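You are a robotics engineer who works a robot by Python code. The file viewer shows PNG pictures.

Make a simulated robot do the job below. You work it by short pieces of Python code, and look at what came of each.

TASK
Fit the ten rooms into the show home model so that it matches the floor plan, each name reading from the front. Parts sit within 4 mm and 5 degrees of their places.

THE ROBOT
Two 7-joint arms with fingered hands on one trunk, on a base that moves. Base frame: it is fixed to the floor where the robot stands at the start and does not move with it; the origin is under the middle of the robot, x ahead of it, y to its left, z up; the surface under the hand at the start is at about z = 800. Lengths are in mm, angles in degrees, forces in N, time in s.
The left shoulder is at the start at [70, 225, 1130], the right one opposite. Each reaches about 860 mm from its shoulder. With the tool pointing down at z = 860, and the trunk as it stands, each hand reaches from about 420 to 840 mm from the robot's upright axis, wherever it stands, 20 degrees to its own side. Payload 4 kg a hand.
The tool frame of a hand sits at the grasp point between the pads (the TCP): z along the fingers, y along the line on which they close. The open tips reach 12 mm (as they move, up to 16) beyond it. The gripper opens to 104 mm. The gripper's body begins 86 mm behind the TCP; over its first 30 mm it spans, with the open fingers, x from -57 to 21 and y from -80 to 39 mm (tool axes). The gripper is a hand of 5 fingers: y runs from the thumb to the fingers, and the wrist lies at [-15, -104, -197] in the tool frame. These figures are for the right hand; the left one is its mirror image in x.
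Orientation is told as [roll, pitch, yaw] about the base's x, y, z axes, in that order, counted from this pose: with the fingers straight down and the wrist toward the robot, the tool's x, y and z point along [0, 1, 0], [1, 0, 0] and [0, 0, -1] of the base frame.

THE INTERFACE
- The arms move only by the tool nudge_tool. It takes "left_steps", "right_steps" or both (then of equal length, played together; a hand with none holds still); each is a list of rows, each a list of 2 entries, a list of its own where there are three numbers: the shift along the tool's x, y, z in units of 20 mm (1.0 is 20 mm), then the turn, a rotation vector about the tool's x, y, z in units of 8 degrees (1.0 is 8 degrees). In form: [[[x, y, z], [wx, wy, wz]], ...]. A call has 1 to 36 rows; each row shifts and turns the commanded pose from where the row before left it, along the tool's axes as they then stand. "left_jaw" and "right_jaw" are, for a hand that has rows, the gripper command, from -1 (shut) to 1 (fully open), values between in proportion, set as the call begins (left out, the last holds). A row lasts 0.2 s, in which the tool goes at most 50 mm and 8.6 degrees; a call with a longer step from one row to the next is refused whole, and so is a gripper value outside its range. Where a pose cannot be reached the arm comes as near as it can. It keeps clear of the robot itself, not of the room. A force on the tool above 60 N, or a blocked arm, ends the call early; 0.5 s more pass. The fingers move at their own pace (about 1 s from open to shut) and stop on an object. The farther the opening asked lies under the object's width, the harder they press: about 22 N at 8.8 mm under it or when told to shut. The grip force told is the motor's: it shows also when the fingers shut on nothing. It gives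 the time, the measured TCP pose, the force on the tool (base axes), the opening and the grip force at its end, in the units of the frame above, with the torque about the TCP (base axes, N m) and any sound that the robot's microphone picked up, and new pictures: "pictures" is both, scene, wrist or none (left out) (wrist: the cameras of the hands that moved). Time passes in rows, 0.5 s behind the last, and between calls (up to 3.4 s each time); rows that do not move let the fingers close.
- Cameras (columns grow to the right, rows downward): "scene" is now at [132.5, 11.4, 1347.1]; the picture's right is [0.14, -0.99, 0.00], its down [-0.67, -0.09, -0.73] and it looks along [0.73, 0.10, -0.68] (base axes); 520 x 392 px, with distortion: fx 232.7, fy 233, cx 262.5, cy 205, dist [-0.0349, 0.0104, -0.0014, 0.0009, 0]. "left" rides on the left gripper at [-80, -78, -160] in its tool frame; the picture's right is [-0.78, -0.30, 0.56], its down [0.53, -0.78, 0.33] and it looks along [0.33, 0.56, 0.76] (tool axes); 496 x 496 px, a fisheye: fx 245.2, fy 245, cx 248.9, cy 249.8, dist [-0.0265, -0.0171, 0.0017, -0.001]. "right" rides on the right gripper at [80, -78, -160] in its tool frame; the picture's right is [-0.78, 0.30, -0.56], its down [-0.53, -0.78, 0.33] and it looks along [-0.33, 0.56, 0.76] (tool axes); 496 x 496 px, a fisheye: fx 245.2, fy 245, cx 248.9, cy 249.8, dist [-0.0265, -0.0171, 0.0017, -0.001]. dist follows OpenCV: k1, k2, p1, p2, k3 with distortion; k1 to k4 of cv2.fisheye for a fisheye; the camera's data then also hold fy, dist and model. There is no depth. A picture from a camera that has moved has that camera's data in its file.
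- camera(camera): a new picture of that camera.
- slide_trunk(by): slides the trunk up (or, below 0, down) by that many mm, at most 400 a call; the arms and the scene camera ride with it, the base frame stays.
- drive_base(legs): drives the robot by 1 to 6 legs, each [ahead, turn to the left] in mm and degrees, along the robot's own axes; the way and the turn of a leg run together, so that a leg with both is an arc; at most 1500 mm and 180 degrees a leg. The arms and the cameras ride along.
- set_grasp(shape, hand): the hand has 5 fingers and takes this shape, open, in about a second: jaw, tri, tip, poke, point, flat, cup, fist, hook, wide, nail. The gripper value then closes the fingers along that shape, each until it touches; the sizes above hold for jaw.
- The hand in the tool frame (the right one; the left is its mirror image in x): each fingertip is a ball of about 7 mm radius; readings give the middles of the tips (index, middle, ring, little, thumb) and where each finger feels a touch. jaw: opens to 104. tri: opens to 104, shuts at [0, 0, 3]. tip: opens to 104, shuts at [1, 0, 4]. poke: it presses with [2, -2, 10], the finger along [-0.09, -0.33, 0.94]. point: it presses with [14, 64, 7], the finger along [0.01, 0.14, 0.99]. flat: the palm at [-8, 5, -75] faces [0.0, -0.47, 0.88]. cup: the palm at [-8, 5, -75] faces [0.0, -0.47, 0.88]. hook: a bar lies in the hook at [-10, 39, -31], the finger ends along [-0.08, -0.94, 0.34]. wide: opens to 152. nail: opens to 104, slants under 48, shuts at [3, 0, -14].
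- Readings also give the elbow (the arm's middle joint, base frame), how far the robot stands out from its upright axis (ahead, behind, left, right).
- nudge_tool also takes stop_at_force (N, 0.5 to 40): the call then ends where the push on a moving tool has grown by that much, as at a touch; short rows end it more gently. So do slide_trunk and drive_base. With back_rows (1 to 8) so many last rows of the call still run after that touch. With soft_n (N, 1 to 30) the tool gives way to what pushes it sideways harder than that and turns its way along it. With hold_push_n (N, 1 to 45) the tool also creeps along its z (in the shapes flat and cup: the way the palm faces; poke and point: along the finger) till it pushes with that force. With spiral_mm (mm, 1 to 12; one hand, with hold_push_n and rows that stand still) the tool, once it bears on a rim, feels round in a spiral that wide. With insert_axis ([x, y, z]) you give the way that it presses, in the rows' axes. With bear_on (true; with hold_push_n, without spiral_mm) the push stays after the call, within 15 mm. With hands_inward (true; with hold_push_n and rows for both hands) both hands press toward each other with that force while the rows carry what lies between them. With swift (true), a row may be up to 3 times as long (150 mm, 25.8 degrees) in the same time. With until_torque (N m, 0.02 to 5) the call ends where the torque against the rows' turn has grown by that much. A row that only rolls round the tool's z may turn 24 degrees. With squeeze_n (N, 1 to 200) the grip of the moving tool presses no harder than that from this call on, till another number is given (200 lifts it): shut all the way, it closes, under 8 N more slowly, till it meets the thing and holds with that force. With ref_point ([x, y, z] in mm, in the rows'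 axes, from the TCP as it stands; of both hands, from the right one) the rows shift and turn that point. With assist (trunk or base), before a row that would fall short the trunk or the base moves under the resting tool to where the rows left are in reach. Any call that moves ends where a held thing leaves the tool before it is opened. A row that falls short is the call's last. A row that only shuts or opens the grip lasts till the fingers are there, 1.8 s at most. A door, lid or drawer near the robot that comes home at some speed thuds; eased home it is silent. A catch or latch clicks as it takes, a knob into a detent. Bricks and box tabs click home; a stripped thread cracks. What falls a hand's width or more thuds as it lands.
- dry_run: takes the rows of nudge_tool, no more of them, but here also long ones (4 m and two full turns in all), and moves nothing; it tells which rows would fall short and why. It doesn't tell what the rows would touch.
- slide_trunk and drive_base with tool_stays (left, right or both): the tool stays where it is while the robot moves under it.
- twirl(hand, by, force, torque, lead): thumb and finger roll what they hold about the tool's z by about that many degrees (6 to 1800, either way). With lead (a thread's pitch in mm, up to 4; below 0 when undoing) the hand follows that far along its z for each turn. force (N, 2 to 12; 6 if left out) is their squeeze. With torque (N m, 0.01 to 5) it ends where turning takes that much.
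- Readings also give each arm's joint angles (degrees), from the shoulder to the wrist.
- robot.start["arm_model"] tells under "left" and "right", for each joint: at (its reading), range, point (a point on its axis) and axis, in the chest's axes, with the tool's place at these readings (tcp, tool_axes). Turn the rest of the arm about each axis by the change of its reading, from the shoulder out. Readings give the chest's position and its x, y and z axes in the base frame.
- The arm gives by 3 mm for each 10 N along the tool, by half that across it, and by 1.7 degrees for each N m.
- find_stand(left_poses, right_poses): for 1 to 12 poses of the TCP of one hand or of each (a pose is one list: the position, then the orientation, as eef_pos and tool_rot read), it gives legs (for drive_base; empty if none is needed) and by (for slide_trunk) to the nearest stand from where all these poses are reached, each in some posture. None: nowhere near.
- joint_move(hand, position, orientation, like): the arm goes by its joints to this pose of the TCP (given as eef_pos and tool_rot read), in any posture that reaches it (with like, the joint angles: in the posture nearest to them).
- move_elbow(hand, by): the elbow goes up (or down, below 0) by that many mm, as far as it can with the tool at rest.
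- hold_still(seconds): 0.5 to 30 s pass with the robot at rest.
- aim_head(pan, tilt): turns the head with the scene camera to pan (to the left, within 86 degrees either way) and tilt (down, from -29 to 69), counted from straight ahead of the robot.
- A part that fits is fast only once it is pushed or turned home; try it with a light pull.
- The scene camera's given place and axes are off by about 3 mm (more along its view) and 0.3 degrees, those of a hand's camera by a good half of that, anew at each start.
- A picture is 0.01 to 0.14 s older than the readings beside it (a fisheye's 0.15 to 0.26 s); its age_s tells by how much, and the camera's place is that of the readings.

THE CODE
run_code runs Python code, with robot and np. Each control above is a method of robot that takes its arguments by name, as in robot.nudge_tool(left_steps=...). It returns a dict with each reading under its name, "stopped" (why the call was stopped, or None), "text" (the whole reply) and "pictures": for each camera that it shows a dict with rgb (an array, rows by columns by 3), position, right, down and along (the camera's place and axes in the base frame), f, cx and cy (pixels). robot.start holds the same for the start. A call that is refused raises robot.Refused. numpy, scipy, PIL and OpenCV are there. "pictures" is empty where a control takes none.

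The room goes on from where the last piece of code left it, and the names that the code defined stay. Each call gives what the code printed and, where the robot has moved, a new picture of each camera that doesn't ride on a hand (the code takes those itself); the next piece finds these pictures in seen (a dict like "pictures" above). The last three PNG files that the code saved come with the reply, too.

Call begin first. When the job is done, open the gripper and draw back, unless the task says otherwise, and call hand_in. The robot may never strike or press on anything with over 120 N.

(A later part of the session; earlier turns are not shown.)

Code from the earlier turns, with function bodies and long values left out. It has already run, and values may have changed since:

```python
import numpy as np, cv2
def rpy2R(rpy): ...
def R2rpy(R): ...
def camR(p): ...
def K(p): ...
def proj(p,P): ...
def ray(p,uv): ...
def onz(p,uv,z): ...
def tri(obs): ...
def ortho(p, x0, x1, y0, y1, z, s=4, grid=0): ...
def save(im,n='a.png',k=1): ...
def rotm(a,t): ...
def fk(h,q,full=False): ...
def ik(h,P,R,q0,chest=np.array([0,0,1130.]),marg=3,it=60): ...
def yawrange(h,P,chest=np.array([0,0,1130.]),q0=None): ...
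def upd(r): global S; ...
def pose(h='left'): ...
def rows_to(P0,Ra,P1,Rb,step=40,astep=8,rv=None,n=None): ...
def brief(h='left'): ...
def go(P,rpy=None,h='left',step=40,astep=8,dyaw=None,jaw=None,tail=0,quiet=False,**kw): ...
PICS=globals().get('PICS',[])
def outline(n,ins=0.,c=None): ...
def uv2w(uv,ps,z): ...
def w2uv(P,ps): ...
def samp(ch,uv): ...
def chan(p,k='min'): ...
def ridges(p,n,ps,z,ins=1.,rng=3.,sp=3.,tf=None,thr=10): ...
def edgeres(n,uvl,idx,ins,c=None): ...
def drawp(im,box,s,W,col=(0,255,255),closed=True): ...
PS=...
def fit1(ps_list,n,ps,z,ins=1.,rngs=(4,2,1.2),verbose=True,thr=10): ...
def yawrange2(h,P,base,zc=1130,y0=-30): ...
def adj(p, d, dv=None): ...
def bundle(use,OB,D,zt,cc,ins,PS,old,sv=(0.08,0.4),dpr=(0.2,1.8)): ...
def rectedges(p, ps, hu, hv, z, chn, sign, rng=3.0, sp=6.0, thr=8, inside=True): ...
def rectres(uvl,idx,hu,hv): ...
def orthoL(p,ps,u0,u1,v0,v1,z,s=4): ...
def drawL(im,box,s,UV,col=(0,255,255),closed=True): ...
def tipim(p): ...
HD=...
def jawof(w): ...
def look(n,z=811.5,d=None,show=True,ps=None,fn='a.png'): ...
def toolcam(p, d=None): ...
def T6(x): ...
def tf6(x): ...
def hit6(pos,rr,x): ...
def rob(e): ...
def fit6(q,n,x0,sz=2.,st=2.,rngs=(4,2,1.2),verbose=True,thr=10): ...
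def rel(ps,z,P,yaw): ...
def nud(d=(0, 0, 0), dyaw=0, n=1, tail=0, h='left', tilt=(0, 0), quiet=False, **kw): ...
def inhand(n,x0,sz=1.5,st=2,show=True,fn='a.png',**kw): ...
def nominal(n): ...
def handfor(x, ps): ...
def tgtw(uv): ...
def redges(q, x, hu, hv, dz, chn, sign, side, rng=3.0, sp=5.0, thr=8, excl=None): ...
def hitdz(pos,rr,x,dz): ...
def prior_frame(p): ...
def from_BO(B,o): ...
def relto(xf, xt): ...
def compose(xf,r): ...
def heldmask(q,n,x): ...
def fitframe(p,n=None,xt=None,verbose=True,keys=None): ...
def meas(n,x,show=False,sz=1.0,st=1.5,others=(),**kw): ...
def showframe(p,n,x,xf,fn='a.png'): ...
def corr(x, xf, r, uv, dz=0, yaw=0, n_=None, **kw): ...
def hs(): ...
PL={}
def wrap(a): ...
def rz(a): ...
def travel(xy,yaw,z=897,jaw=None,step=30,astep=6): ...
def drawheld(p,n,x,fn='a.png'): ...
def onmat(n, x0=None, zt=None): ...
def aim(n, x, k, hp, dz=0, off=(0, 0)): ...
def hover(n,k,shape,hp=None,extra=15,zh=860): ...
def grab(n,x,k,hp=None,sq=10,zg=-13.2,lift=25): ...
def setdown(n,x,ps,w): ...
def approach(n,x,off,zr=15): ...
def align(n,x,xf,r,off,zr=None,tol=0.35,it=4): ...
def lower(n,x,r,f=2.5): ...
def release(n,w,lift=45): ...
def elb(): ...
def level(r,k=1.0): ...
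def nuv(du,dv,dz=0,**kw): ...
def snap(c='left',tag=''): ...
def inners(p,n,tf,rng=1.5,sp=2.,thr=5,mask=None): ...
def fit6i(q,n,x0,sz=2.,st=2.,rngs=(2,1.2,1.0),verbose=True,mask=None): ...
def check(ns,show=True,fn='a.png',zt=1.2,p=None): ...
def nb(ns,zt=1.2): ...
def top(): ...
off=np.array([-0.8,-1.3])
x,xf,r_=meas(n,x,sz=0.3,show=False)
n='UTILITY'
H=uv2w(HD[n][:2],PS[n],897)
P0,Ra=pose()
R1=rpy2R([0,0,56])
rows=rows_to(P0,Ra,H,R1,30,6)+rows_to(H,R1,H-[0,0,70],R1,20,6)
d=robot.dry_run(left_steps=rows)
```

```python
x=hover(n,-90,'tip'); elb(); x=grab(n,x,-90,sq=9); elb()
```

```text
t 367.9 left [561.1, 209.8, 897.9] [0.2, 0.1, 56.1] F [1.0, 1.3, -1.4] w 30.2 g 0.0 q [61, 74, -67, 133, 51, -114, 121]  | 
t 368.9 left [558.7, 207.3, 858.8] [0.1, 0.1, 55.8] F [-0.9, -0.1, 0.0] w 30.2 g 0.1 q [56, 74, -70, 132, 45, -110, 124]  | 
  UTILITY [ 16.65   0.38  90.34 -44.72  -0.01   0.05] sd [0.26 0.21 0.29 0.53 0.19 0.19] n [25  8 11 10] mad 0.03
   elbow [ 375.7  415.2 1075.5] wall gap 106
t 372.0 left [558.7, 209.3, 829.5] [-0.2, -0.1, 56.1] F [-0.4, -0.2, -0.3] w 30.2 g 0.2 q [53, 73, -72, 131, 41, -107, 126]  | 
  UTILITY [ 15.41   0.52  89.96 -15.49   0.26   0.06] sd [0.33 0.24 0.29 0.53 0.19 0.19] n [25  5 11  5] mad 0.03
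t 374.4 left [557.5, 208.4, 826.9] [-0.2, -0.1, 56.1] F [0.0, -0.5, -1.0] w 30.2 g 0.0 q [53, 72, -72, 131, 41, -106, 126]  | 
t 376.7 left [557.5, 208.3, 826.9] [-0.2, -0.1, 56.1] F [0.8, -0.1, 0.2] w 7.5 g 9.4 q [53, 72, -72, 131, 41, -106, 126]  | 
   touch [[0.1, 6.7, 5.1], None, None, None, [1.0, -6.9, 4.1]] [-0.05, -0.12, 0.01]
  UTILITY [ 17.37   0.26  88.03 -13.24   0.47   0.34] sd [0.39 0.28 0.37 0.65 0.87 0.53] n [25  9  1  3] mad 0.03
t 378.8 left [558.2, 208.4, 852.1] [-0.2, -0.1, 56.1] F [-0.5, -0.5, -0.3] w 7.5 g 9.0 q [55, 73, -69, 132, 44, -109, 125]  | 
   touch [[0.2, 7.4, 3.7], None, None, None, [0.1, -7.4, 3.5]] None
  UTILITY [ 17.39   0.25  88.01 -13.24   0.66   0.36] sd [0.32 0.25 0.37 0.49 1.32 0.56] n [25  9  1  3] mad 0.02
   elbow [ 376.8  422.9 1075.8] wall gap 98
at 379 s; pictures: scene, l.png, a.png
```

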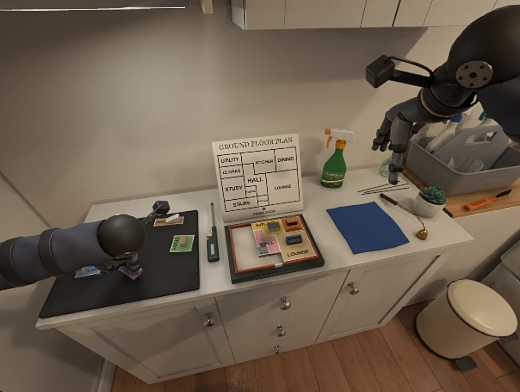

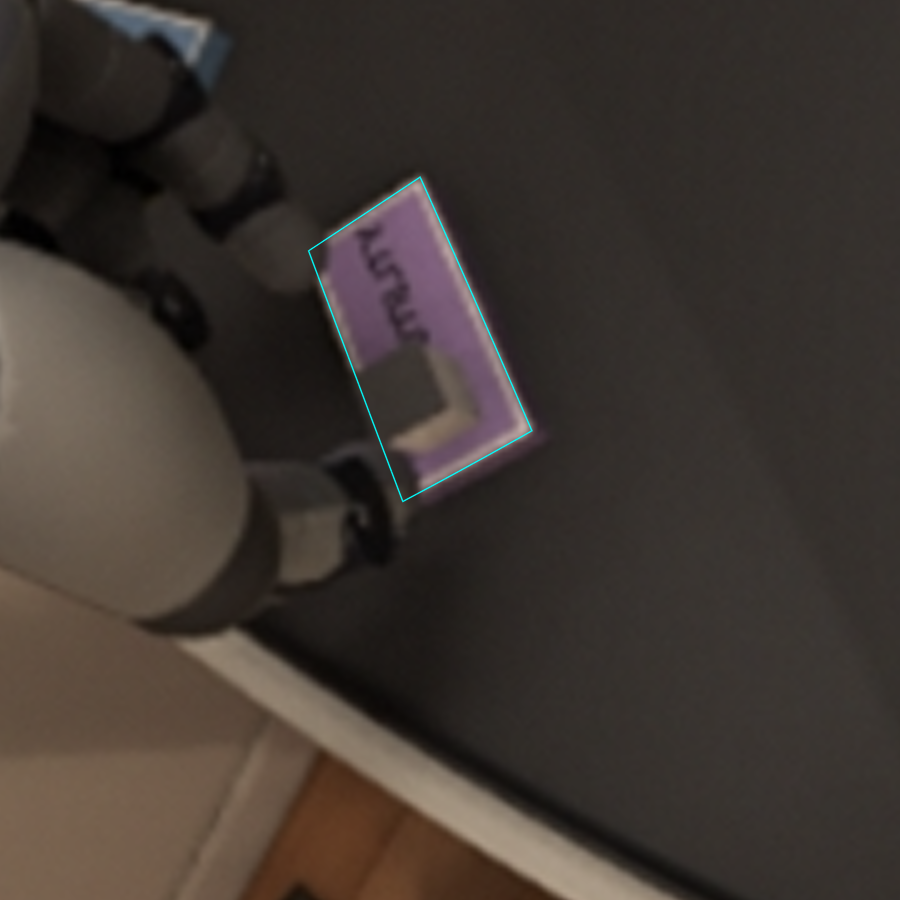

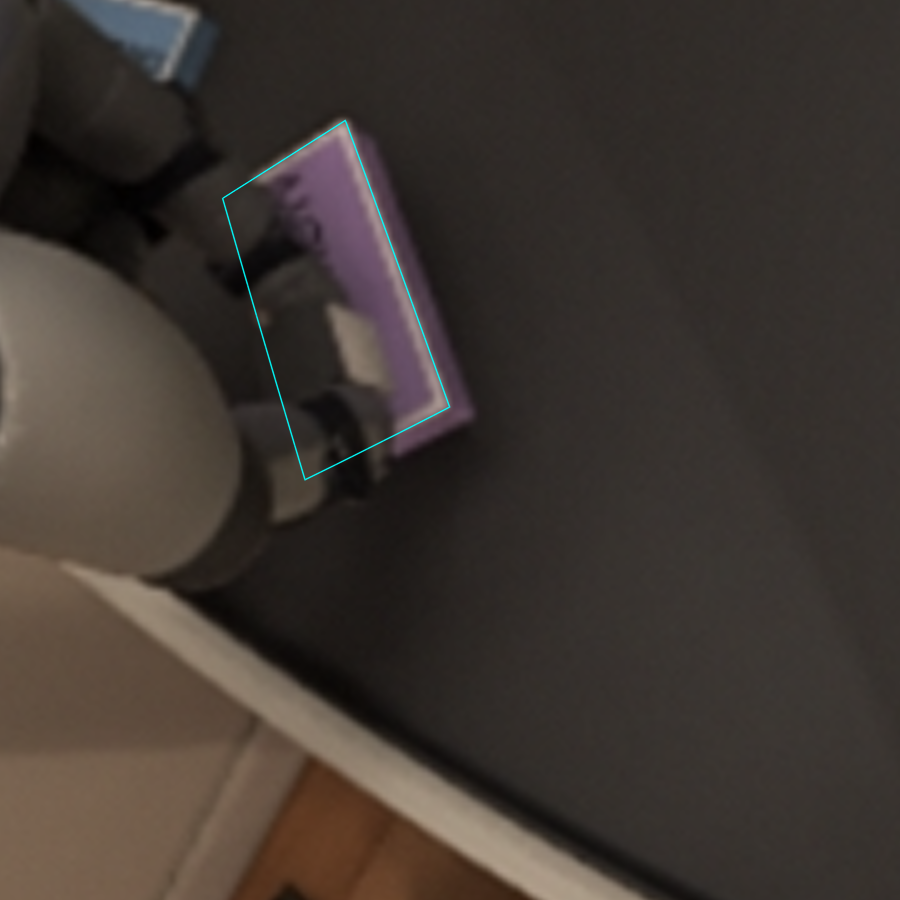

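```python
travel([630,150],0,z=900)
off=np.array([0.6,-3.5]); x,xf,r_=approach(n,x,off); nb(['HALL','STORE','KITCHEN'])
```

```text
t 382.9 left [631.2, 151.9, 900.0] [0.2, 0.1, 0.2] F [-0.1, -0.7, 0.3] w 7.8 g 8.8 q [62, 78, -66, 126, 50, -75, 67]  | 
t 386.2 left [663.4, -52.5, 900.0] [-0.4, -0.4, -82.9] F [-0.3, 0.3, -0.6] w 7.8 g 8.7 q [72, 46, -69, 92, 95, -64, -28]  | 
t 387.3 left [663.9, -48.6, 863.5] [0.3, 0.1, -82.8] F [-0.3, 0.5, -0.4] w 7.8 g 9.0 q [68, 46, -70, 91, 92, -61, -30]  | 
  UTILITY [ 17.19   0.18  88.59 -13.29   0.96   1.6 ] sd [0.33 0.24 0.39 0.49 1.15 0.64] n [25  3  3  3] mad 0.04
  in frame [-76.52  55.79   0.56  16.54   1.17   1.7 ]  off nominal [-1.52 -4.21]
  UTILITY [ 17.16   0.18  88.68 -13.3    0.85   1.84] sd [0.34 0.24 0.41 0.49 1.06 0.66] n [25  4  4  3] mad 0.03
  in frame [-74.41  56.4    0.19  15.08   1.1    1.85]  off nominal [ 0.59 -3.6 ]
    HALL off [-0.18 -0.36] yaw,z,tilt [-0.32  1.04  0.01  0.13]
    STORE off [-0.18  1.11] yaw,z,tilt [-0.25  1.2  -0.    0.02]
    KITCHEN off [-0.7  -1.13] yaw,z,tilt [ 1.18  1.12 -0.02  0.13]
at 389 s; pictures: scene, a.png
```

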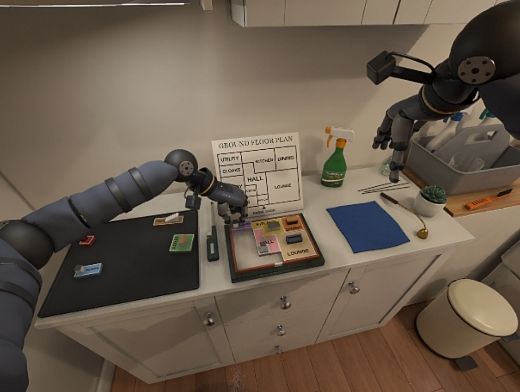

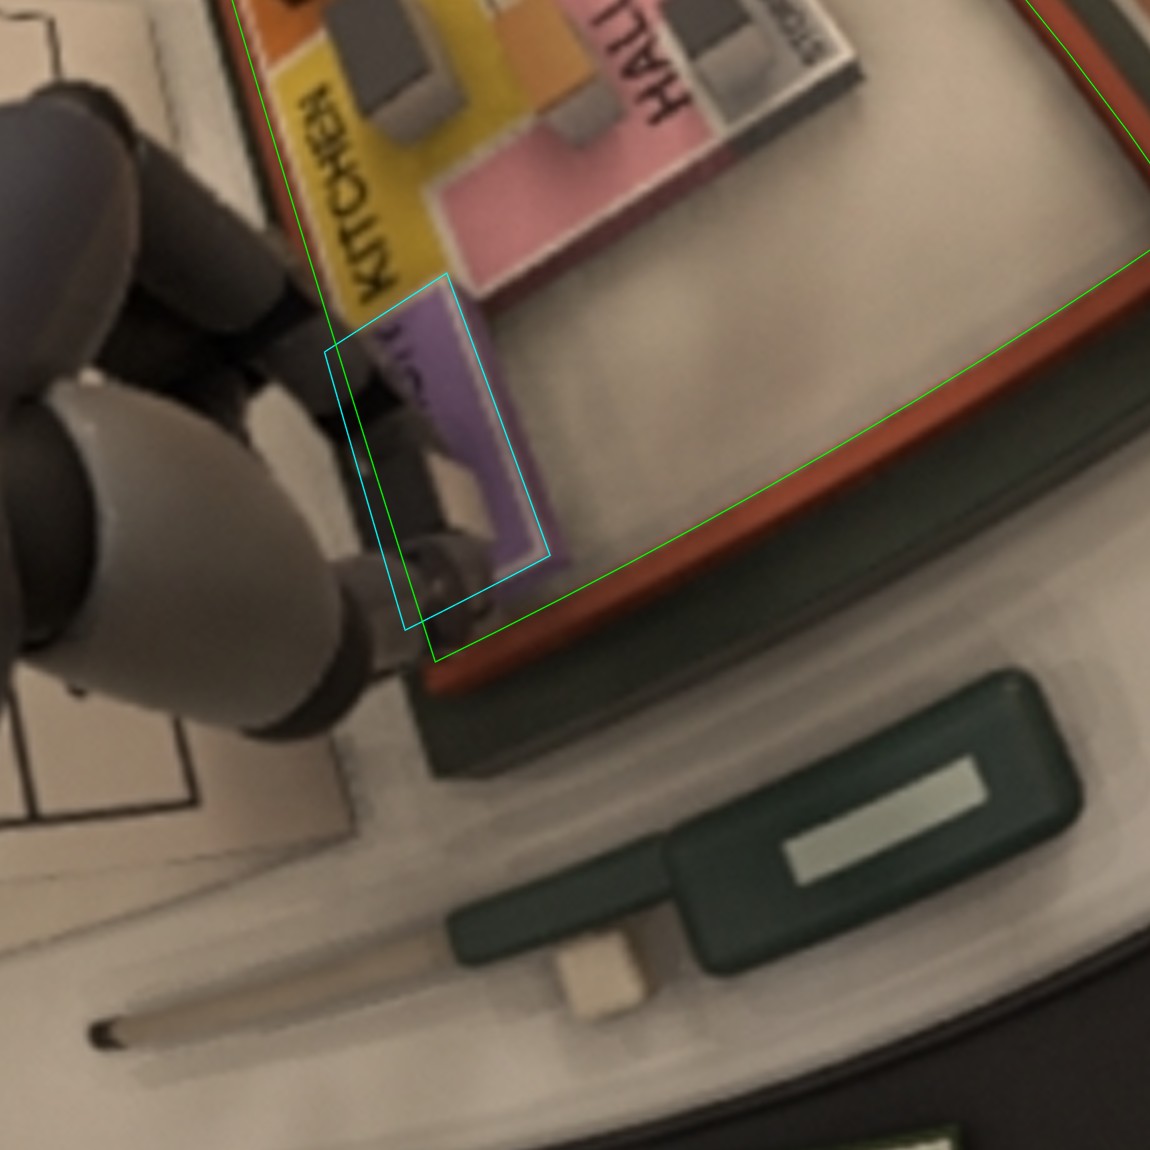

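```python
level(r_,0.8); x,xf,r_=meas(n,x,sz=0.4)
off=np.array([-0.6,-3.8]); x,xf,r_=align(n,x,xf,r_,off,13,tol=0.35,it=3); nb(['HALL','STORE'])
x,xf,r_=lower(n,x,r_); nb(['HALL','STORE'])
```

```text
UTILITY [ 17.25   0.17  88.55 -13.29   0.99   1.52] sd [0.29 0.2  0.38 0.39 1.08 0.57] n [25  4  4  3] mad 0.03
  in frame [-73.6   55.3    0.02  15.07   0.38   0.2 ]  off nominal [ 1.4 -4.7]
  UTILITY [ 17.22   0.41  91.14 -13.27   0.95   0.77] sd [0.33 0.24 0.38 0.49 1.05 0.64] n [25  3  3  3] mad 0.03
  in frame [-75.98  57.03   2.58  12.71   0.26  -0.41]  off nominal [-0.98 -2.97]
  UTILITY [ 17.36   0.36  90.58 -13.22   0.71  -0.04] sd [0.34 0.24 0.4  0.49 1.1  0.65] n [25  5  4  3] mad 0.03
  in frame [-75.34  56.12  -0.64  13.16  -0.06  -1.26]  off nominal [-0.34 -3.88]
  UTILITY [ 17.44   0.15  87.73 -13.23   1.02   0.52] sd [0.33 0.24 0.4  0.49 1.07 0.64] n [25  4  4  3] mad 0.02
  in frame [-75.1   56.02  -2.99  12.83   0.25  -0.75]  off nominal [-0.1  -3.98]
    HALL off [-0.36 -0.42] yaw,z,tilt [-0.53  0.99  0.02  0.16]
    STORE off [-0.24  1.16] yaw,z,tilt [-0.04  1.19  0.    0.01]
t 397.3 left [666.5, -51.9, 846.5] [-0.6, -1.2, -85.4] F [0.9, 0.1, 0.5] w 7.5 g 9.2 q [66, 45, -70, 88, 95, -60, -36]  | 
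   touch [[-0.2, 8.6, 4.5], None, None, None, [-0.3, -5.7, 3.2]] None
  UTILITY [ 17.42   0.42  89.16 -13.25   1.1    1.52] sd [0.32 0.24 0.37 0.49 1.07 0.54] n [25  6  3  3] mad 0.03
  in frame [-75.26  56.16  -1.51   0.36   0.57   0.04]  off nominal [-0.26 -3.84]
    HALL off [0.76 0.72] yaw,z,tilt [0.12 1.15 0.08 0.02]
    STORE off [0.52 1.5 ] yaw,z,tilt [-0.18  1.2   0.    0.02]
at 398 s; pictures: scene, a.png
```

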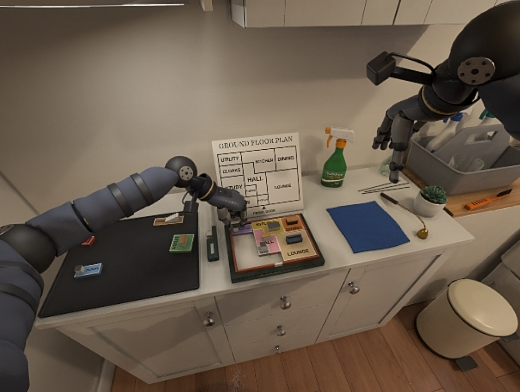

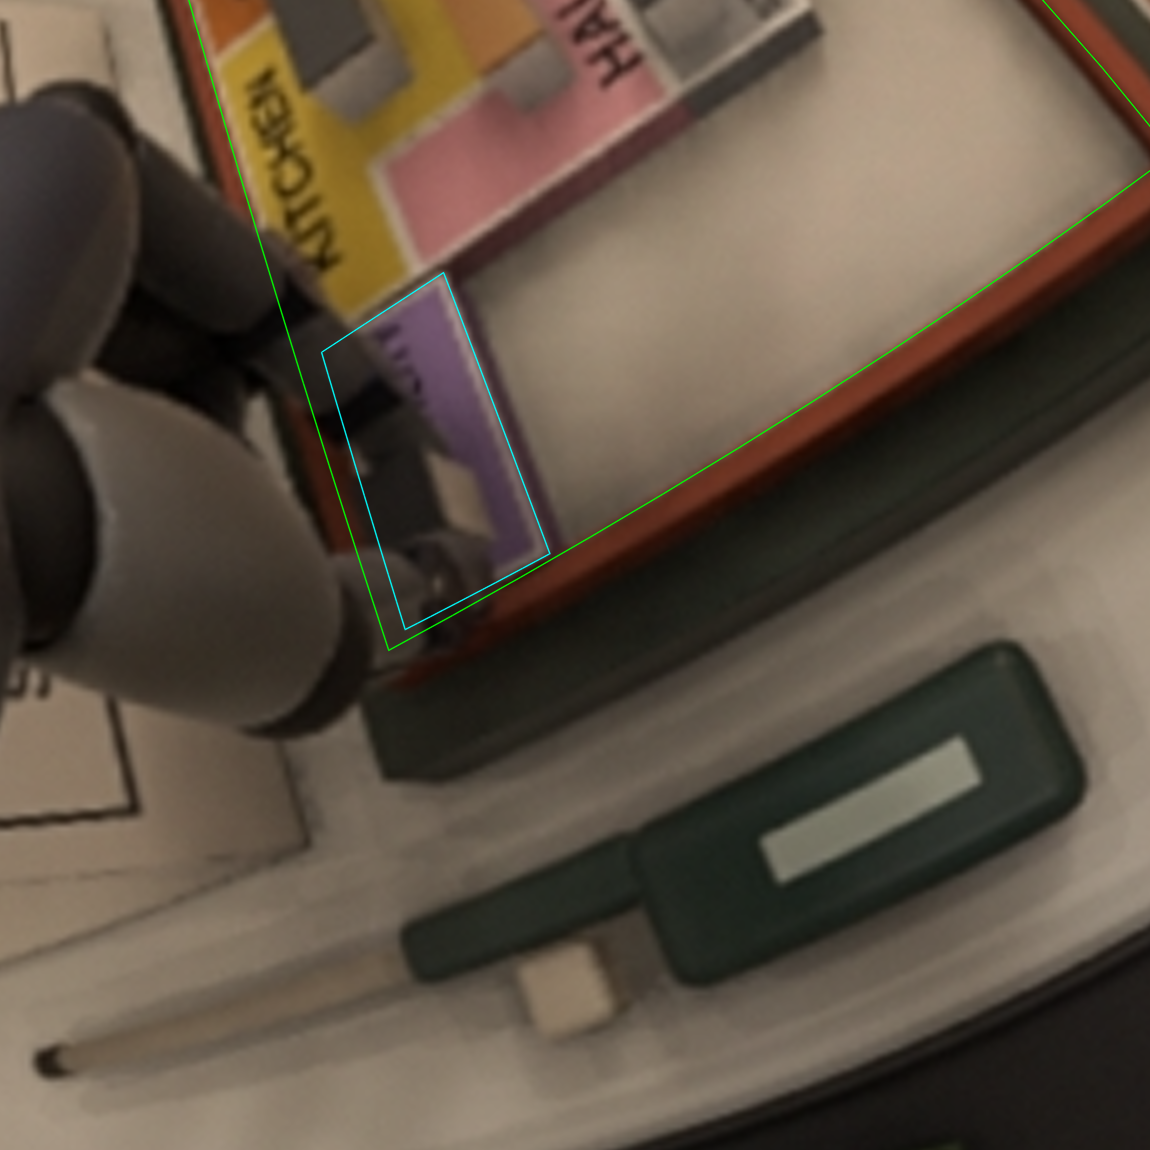

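```python
corr(x,xf,r_,nominal(n)+[0.3,0.2],dz=0.2,quiet=True); hs()
x,xf,r_=meas(n,x,sz=0.3); nb(['HALL','STORE'])
nuv(0,0.6,quiet=True); hs()
x,xf,r_=meas(n,x,sz=0.3); showframe(PICS[-1],None,x,xf,'l.png')
```

```text
meanF [-0.24, -0.16, 0.39] [0.4, -1.3, 0.4] [-0.01, 0.0, -0.01]
  UTILITY [ 17.38   0.32  88.86 -13.26   1.21   1.67] sd [0.25 0.17 0.37 0.3  1.1  0.57] n [25  3  3  3] mad 0.02
  in frame [-74.6   59.87  -0.12   0.31   0.52   0.2 ]  off nominal [ 0.4  -0.13]
    HALL off [0.7  0.77] yaw,z,tilt [ 0.16  1.18  0.07 -0.01]
    STORE off [0.43 1.44] yaw,z,tilt [-0.53  1.2   0.01  0.  ]
   meanF [-1.27, 0.01, 1.08] [-2.4, -1.0, 1.1] [0.02, -0.01, 0.01]
  UTILITY [ 17.43   0.06  89.26 -13.26   0.71   1.48] sd [0.25 0.17 0.37 0.3  1.09 0.59] n [25  4  2  3] mad 0.03
  in frame [-74.35  60.23   0.28   0.5    0.01  -0.04]  off nominal [0.65 0.23]
at 402 s; pictures: scene, l.png
```

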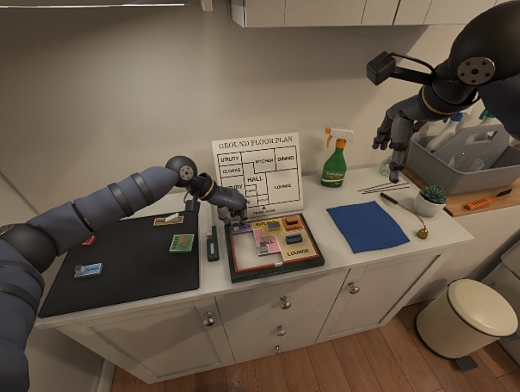

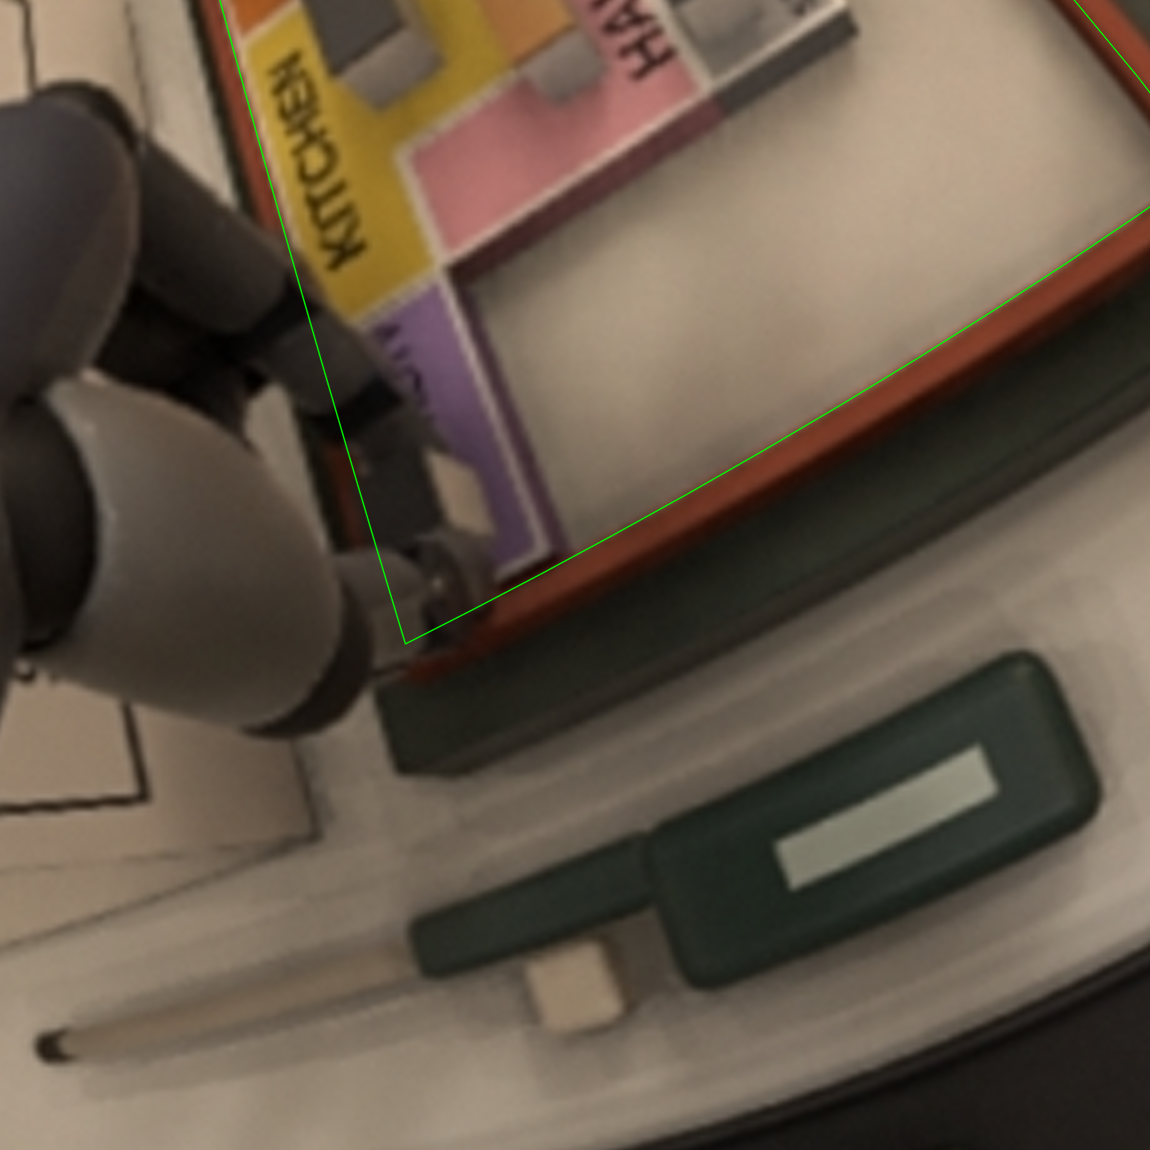

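```python
nuv(0,-0.3,quiet=True); release(n,22); PL[n]=np.array([*(nominal(n)+[1.0,0.3]),0,1.3,0,0])
def top(): go([690,-25,897],[0,0,5],tail=1)
top(); PL.update(check(list(PL),show=2,fn='t.png'))
n='CLOAKS'; x=hover(n,-90,'tip'); elb(); x=grab(n,x,-90,sq=9); elb()
```

```text
t 404.6 left [669.2, -52.1, 846.7] [-0.7, -1.2, -83.9] F [0.4, -0.4, 0.2] w 22.2 g 0.0 q [66, 45, -70, 88, 95, -60, -34]  | 
t 406.1 left [669.4, -52.5, 891.8] [-0.6, -1.2, -83.9] F [0.5, 0.0, 0.0] w 22.2 g 0.0 q [70, 46, -68, 90, 96, -64, -32]  | 
t 409.1 left [689.9, -23.9, 898.6] [0.0, -0.3, 5.2] F [0.1, 0.0, -0.3] w 22.2 g 0.0 q [72, 41, -73, 106, 41, -92, 79]  | 
    LOUNGE off [-0.05 -0.46] yaw,z,tilt [ 0.02  1.2  -0.01  0.  ]
    DINING off [-0.06  0.37] yaw,z,tilt [ 0.03  1.41  0.04 -0.1 ]
    KITCHEN off [1.05 0.32] yaw,z,tilt [ 0.03  1.48  0.08 -0.09]
    HALL off [1.18 1.04] yaw,z,tilt [ 0.2   1.47  0.01 -0.03]
    STORE off [1.07 2.22] yaw,z,tilt [-0.72  1.25 -0.    0.  ]
    UTILITY off [0.32 0.4 ] yaw,z,tilt [-0.13  1.21  0.01  0.  ]
t 413.1 left [588.9, 358.4, 893.8] [0.0, -0.5, -83.7] F [-0.1, -0.6, 0.3] w 29.3 g 0.0 q [60, 94, -70, 83, 132, -77, -88]  | 
t 414.1 left [586.7, 359.8, 859.6] [0.0, 0.0, -83.7] F [0.4, 0.1, 0.7] w 29.3 g 0.0 q [58, 93, -73, 82, 132, -72, -92]  | 
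  CLOAKS [ 17.47   1.01  90.17 -46.19  -0.03  -0.04] sd [0.28 0.23 0.3  0.59 0.2  0.19] n [25  6  9  9] mad 0.05
   elbow [ 290.3  464.1 1137.3] wall gap 49
t 417.1 left [588.2, 358.7, 829.7] [0.0, 0.0, -83.7] F [-0.2, 0.7, 0.1] w 29.3 g 0.0 q [55, 92, -75, 81, 134, -69, -95]  | 
  CLOAKS [ 15.36   0.21  90.25 -15.92   0.08  -0.06] sd [0.33 0.25 0.32 0.56 0.2  0.19] n [25  4  9  5] mad 0.05
t 419.6 left [588.2, 361.1, 827.5] [-0.5, 0.2, -83.3] F [-0.1, -0.1, -0.1] w 29.3 g 0.0 q [55, 91, -75, 80, 134, -69, -94]  | 
t 422.0 left [588.1, 361.2, 827.7] [-0.5, 0.2, -83.3] F [-0.3, 0.0, -0.8] w 9.9 g 9.1 q [55, 91, -75, 80, 134, -69, -94]  | 
   touch [[-0.9, 7.5, 3.7], None, None, None, [-1.3, -6.6, 3.1]] [0.14, 0.01, 0.11]
  CLOAKS [ 16.28  -2.21  87.52 -13.38   0.42   0.84] sd [0.38 0.27 0.37 0.65 0.86 0.52] n [25  9  2  4] mad 0.05
t 424.1 left [588.8, 359.4, 852.4] [-0.6, 0.3, -83.2] F [-0.3, 0.5, 1.1] w 9.9 g 9.3 q [57, 93, -73, 81, 133, -72, -92]  | 
   touch [[-1.1, 7.1, 4.3], None, None, None, [-1.2, -6.6, 3.2]] None
  CLOAKS [ 16.03  -2.23  88.12 -13.41   0.81   2.29] sd [0.32 0.26 0.37 0.5  1.79 0.54] n [25  9  0  3] mad 0.03
   elbow [ 294.3  466.4 1132.7] wall gap 47
at 425 s; pictures: scene, t.png, l.png, a.png
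```

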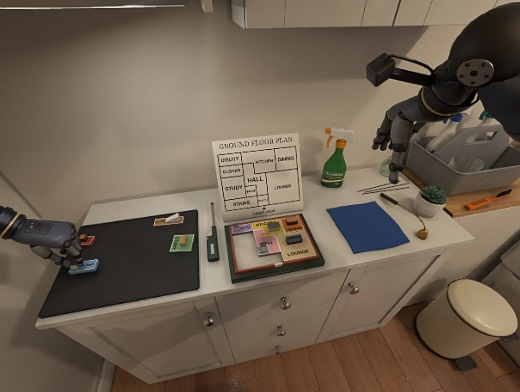

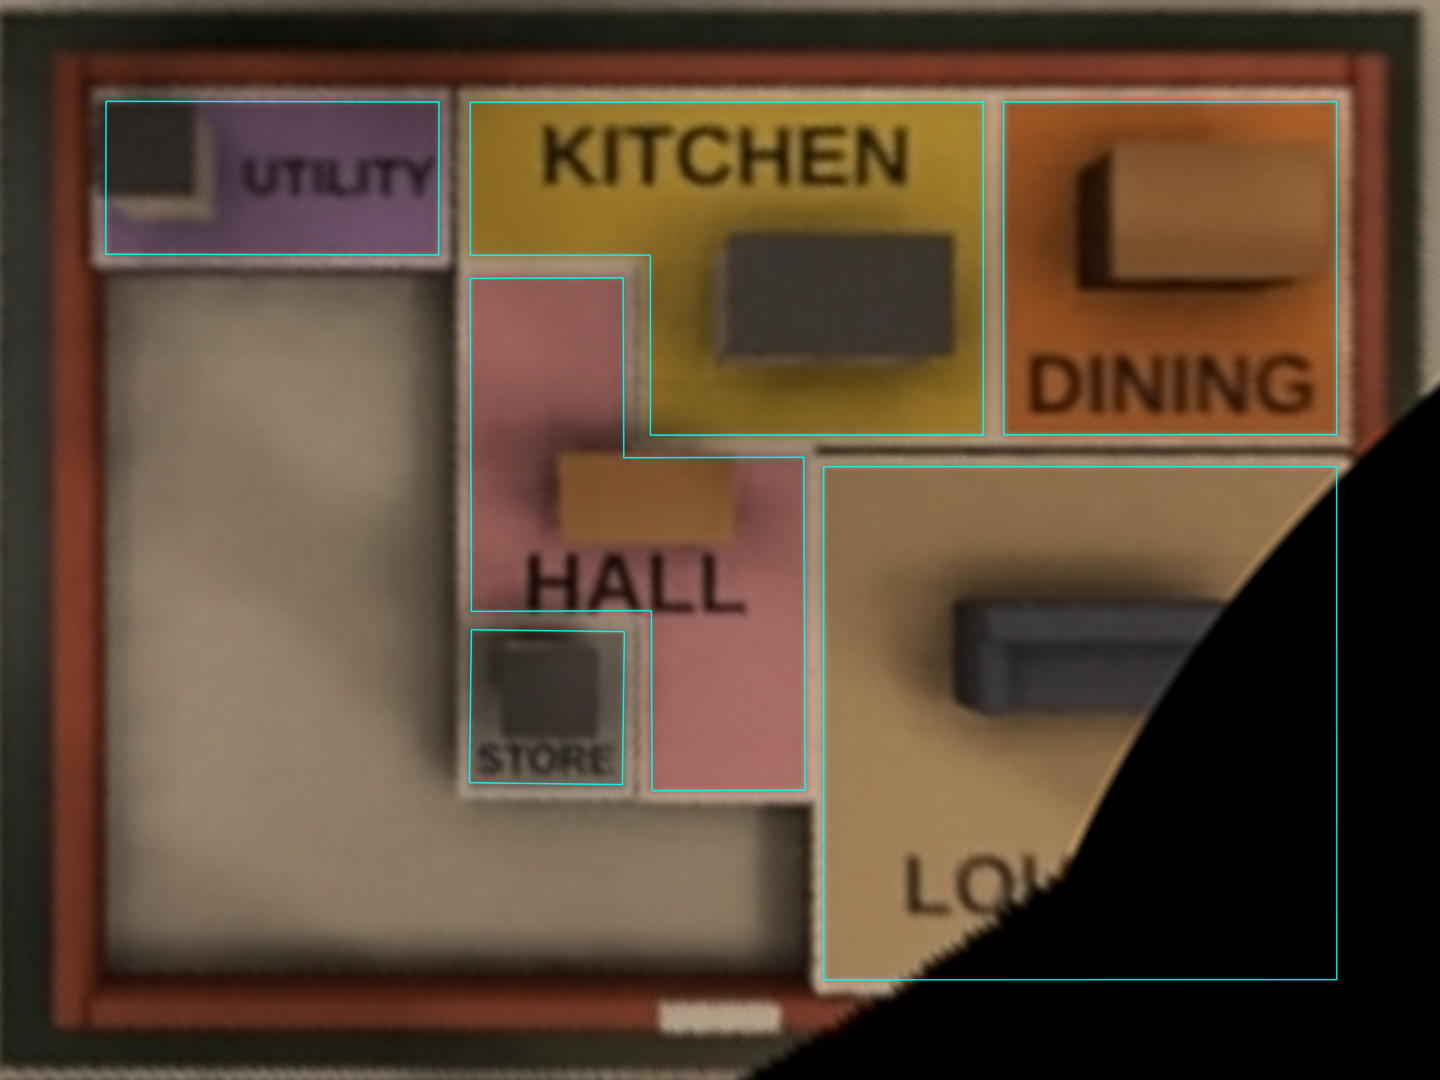

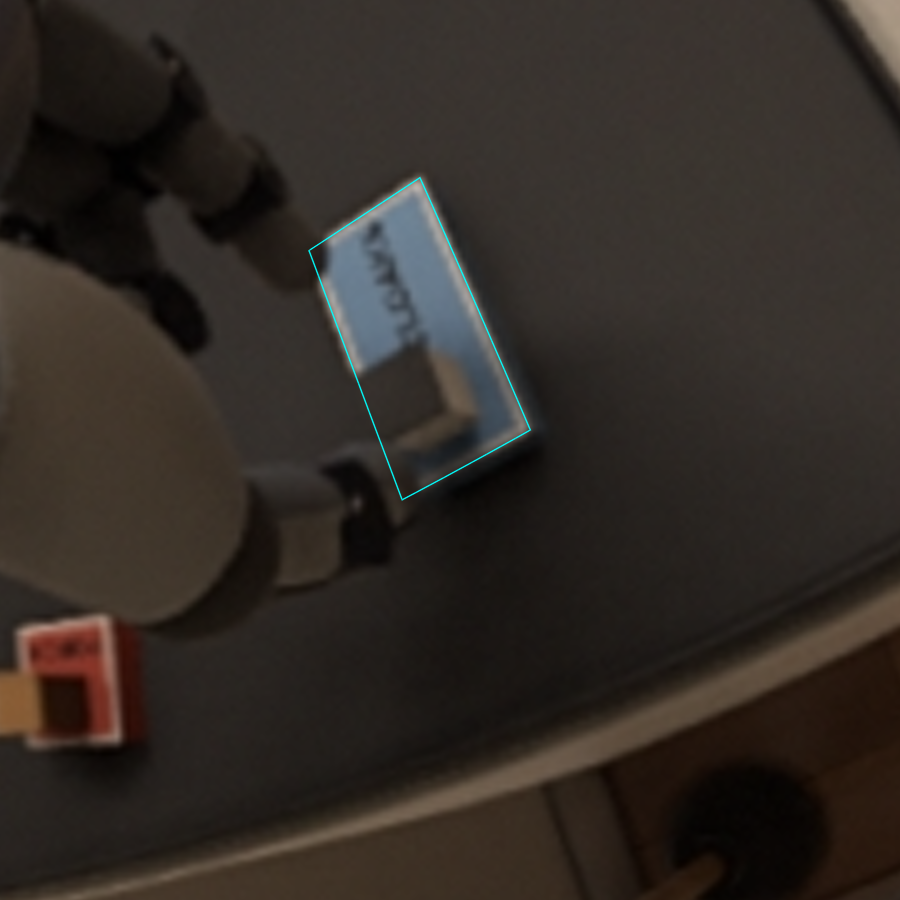

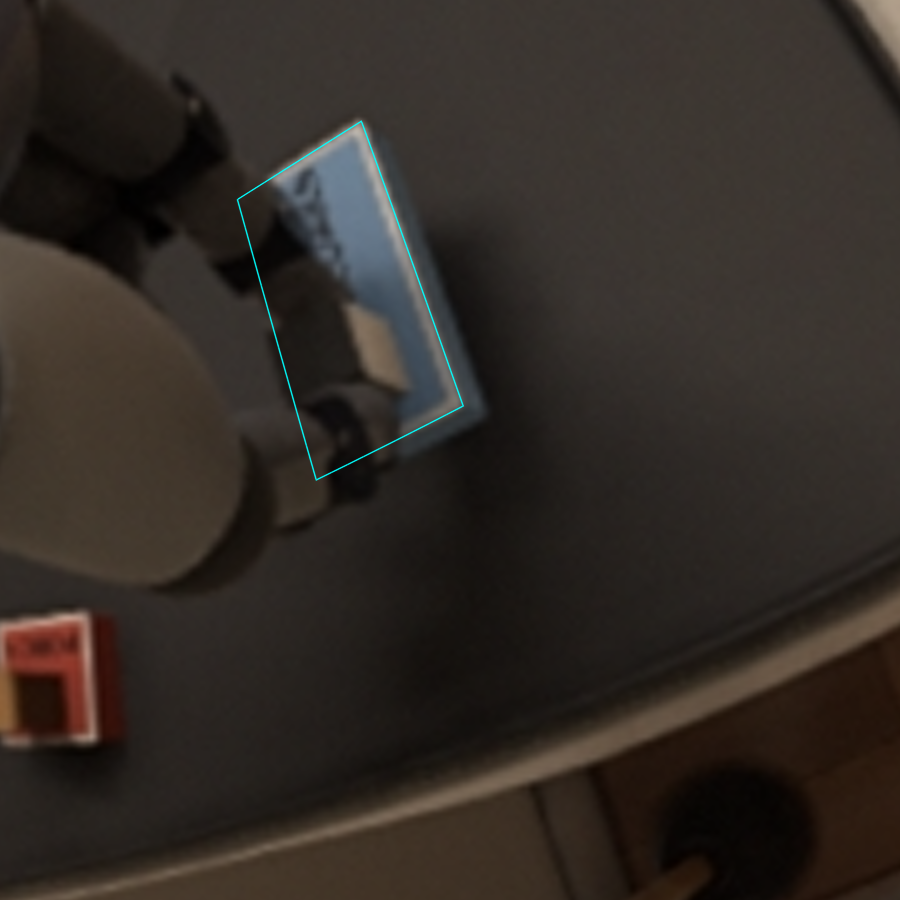

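```python
def bias(ns):
    o=nb(ns); b=np.mean([o[m][:2]-PL[m][:2] for m in o],0); print('   bias',b); return b
off=np.array([0.0,-3.5]); x,xf,r_=approach(n,x,off)
if np.abs(r_[4:]).max()>1.2: level(r_,0.8); x,xf,r_=meas(n,x,sz=0.4)
b=bias(['HALL','STORE'])
off=np.array([0.8,-3])+b; x,xf,r_=align(n,x,xf,r_,off,13,tol=0.4,it=3); b=bias(['HALL','STORE'])
```

```text
t 429.2 left [636.5, -57.6, 900.8] [0.1, 0.2, -82.8] F [-0.1, 0.1, -0.1] w 10.7 g 8.9 q [76, 49, -76, 99, 94, -60, -23]  | 
t 430.3 left [638.2, -52.0, 866.2] [0.2, 0.1, -82.8] F [0.0, 0.7, 0.1] w 10.8 g 9.3 q [72, 49, -77, 98, 93, -57, -25]  | 
  CLOAKS [ 15.64  -1.02  92.   -13.34   0.71   1.08] sd [0.31 0.24 0.36 0.49 1.37 0.5 ] n [25  6  0  4] mad 0.03
  in frame [-78.62  28.12   3.97  16.77   0.78   1.12]  off nominal [-3.62 -1.88]
  CLOAKS [ 15.66  -1.01  91.99 -13.34   0.82   1.06] sd [0.31 0.24 0.36 0.49 1.36 0.51] n [25  6  0  4] mad 0.03
  in frame [-74.9   25.66  -0.22  14.     0.9    0.76]  off nominal [ 0.1  -4.34]
  CLOAKS [ 15.65  -1.01  91.98 -13.34   0.82   1.04] sd [0.31 0.24 0.36 0.49 1.36 0.51] n [25  6  0  4] mad 0.03
  in frame [-74.73  26.82  -0.2   14.96   0.9    0.74]  off nominal [ 0.27 -3.18]
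    HALL off [-0.38  0.72] yaw,z,tilt [-0.49  1.1   0.03  0.11]
    STORE off [-0.16  1.14] yaw,z,tilt [0.46 1.2  0.   0.02]
   bias [-1.4 -0.7]
  CLOAKS [ 15.71  -1.11  90.34 -13.36   0.93   1.29] sd [0.3  0.24 0.36 0.49 1.34 0.5 ] n [25  7  0  4] mad 0.04
  in frame [-75.3   26.24  -1.36  12.44   1.04   1.01]  off nominal [-0.3  -3.76]
  CLOAKS [ 15.72  -1.12  90.35 -13.36   0.98   1.29] sd [0.3  0.24 0.36 0.49 1.34 0.5 ] n [25  7  0  4] mad 0.03
  in frame [-76.15  26.14  -0.07  12.23   1.07   1.03]  off nominal [-1.15 -3.86]
  CLOAKS [ 15.71  -1.11  90.33 -13.36   1.02   1.29] sd [0.3  0.24 0.36 0.49 1.34 0.5 ] n [25  7  0  4] mad 0.03
  in frame [-75.06  26.02  -0.07  11.79   1.12   0.96]  off nominal [-0.06 -3.98]
    HALL off [-0.55  0.59] yaw,z,tilt [-0.4   1.09  0.04  0.12]
    STORE off [-0.41  1.56] yaw,z,tilt [ 3.68  1.2  -0.02 -0.  ]
   bias [-1.61 -0.55]
at 437 s; pictures: scene, a.png
```

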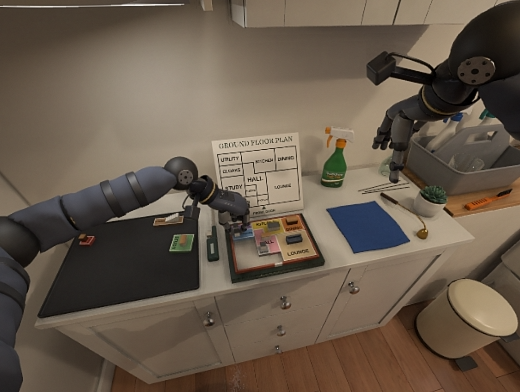

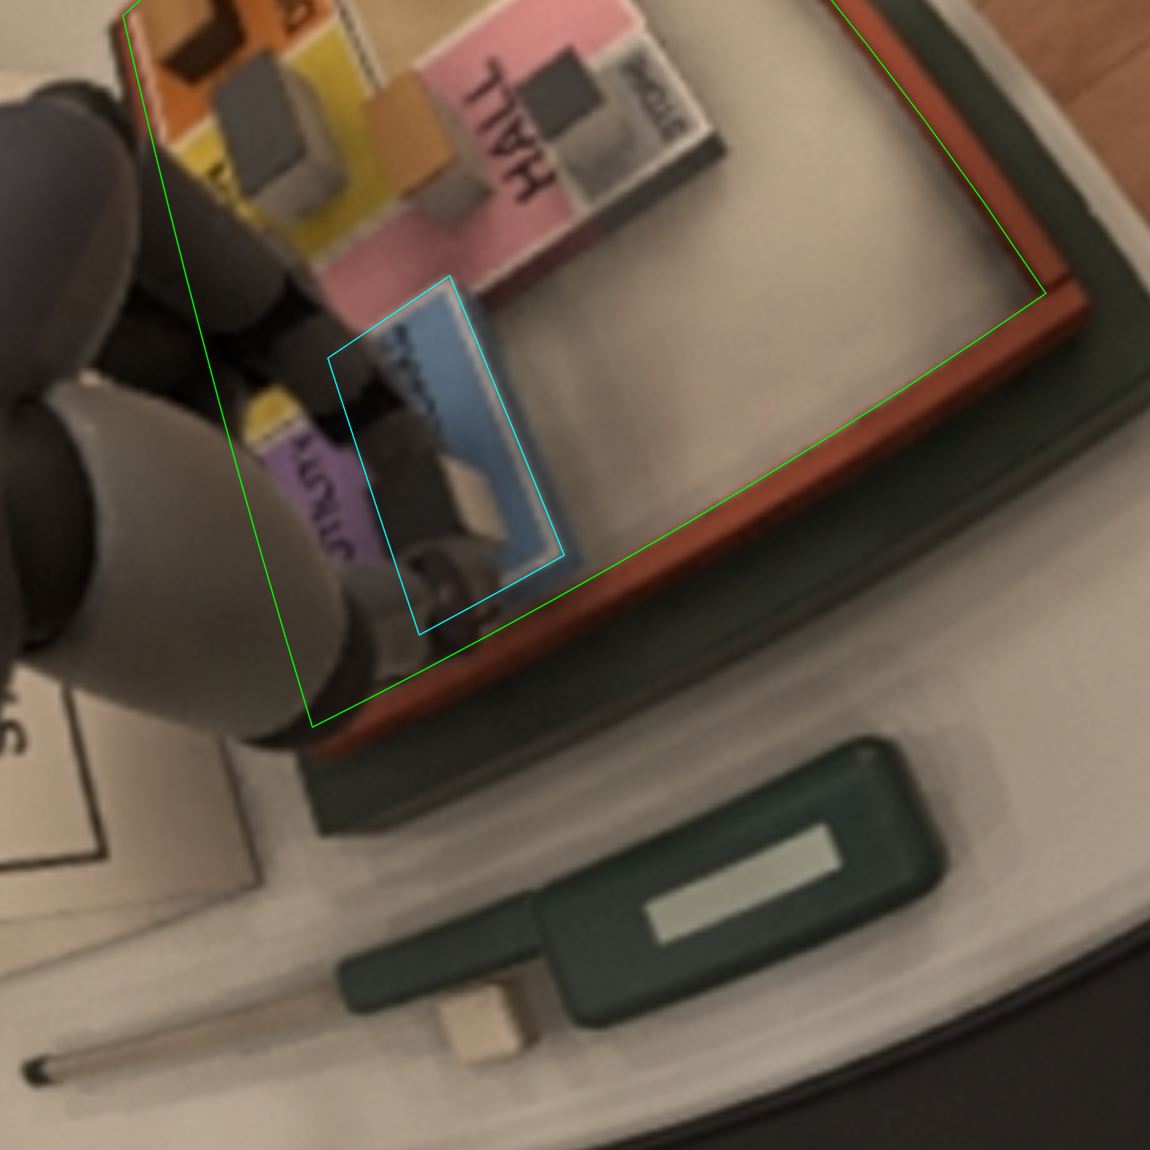

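```python
x,xf,r_=lower(n,x,r_); b=bias(['HALL','STORE'])
```

```text
t 440.1 left [637.1, -56.3, 849.6] [0.1, -0.2, -85.2] F [0.3, -0.5, 0.1] w 10.8 g 8.9 q [70, 48, -77, 96, 94, -55, -29]  | 
   touch [[-1.2, 6.2, 3.5], None, None, None, [-1.8, -7.6, 3.0]] None
  CLOAKS [ 15.58  -1.08  90.51 -13.4    1.07   1.95] sd [0.3  0.24 0.36 0.49 1.46 0.53] n [25  4  0  4] mad 0.02
  in frame [-75.2   25.66   0.07  -0.92   1.17   1.71]  off nominal [-0.2  -4.34]
    HALL off [-1.41  0.05] yaw,z,tilt [0.34 1.11 0.05 0.08]
    STORE off [-0.6   0.79] yaw,z,tilt [ 0.58  1.2  -0.    0.  ]
   bias [-2.13 -1.21]
at 441 s; pictures: scene, a.png
```

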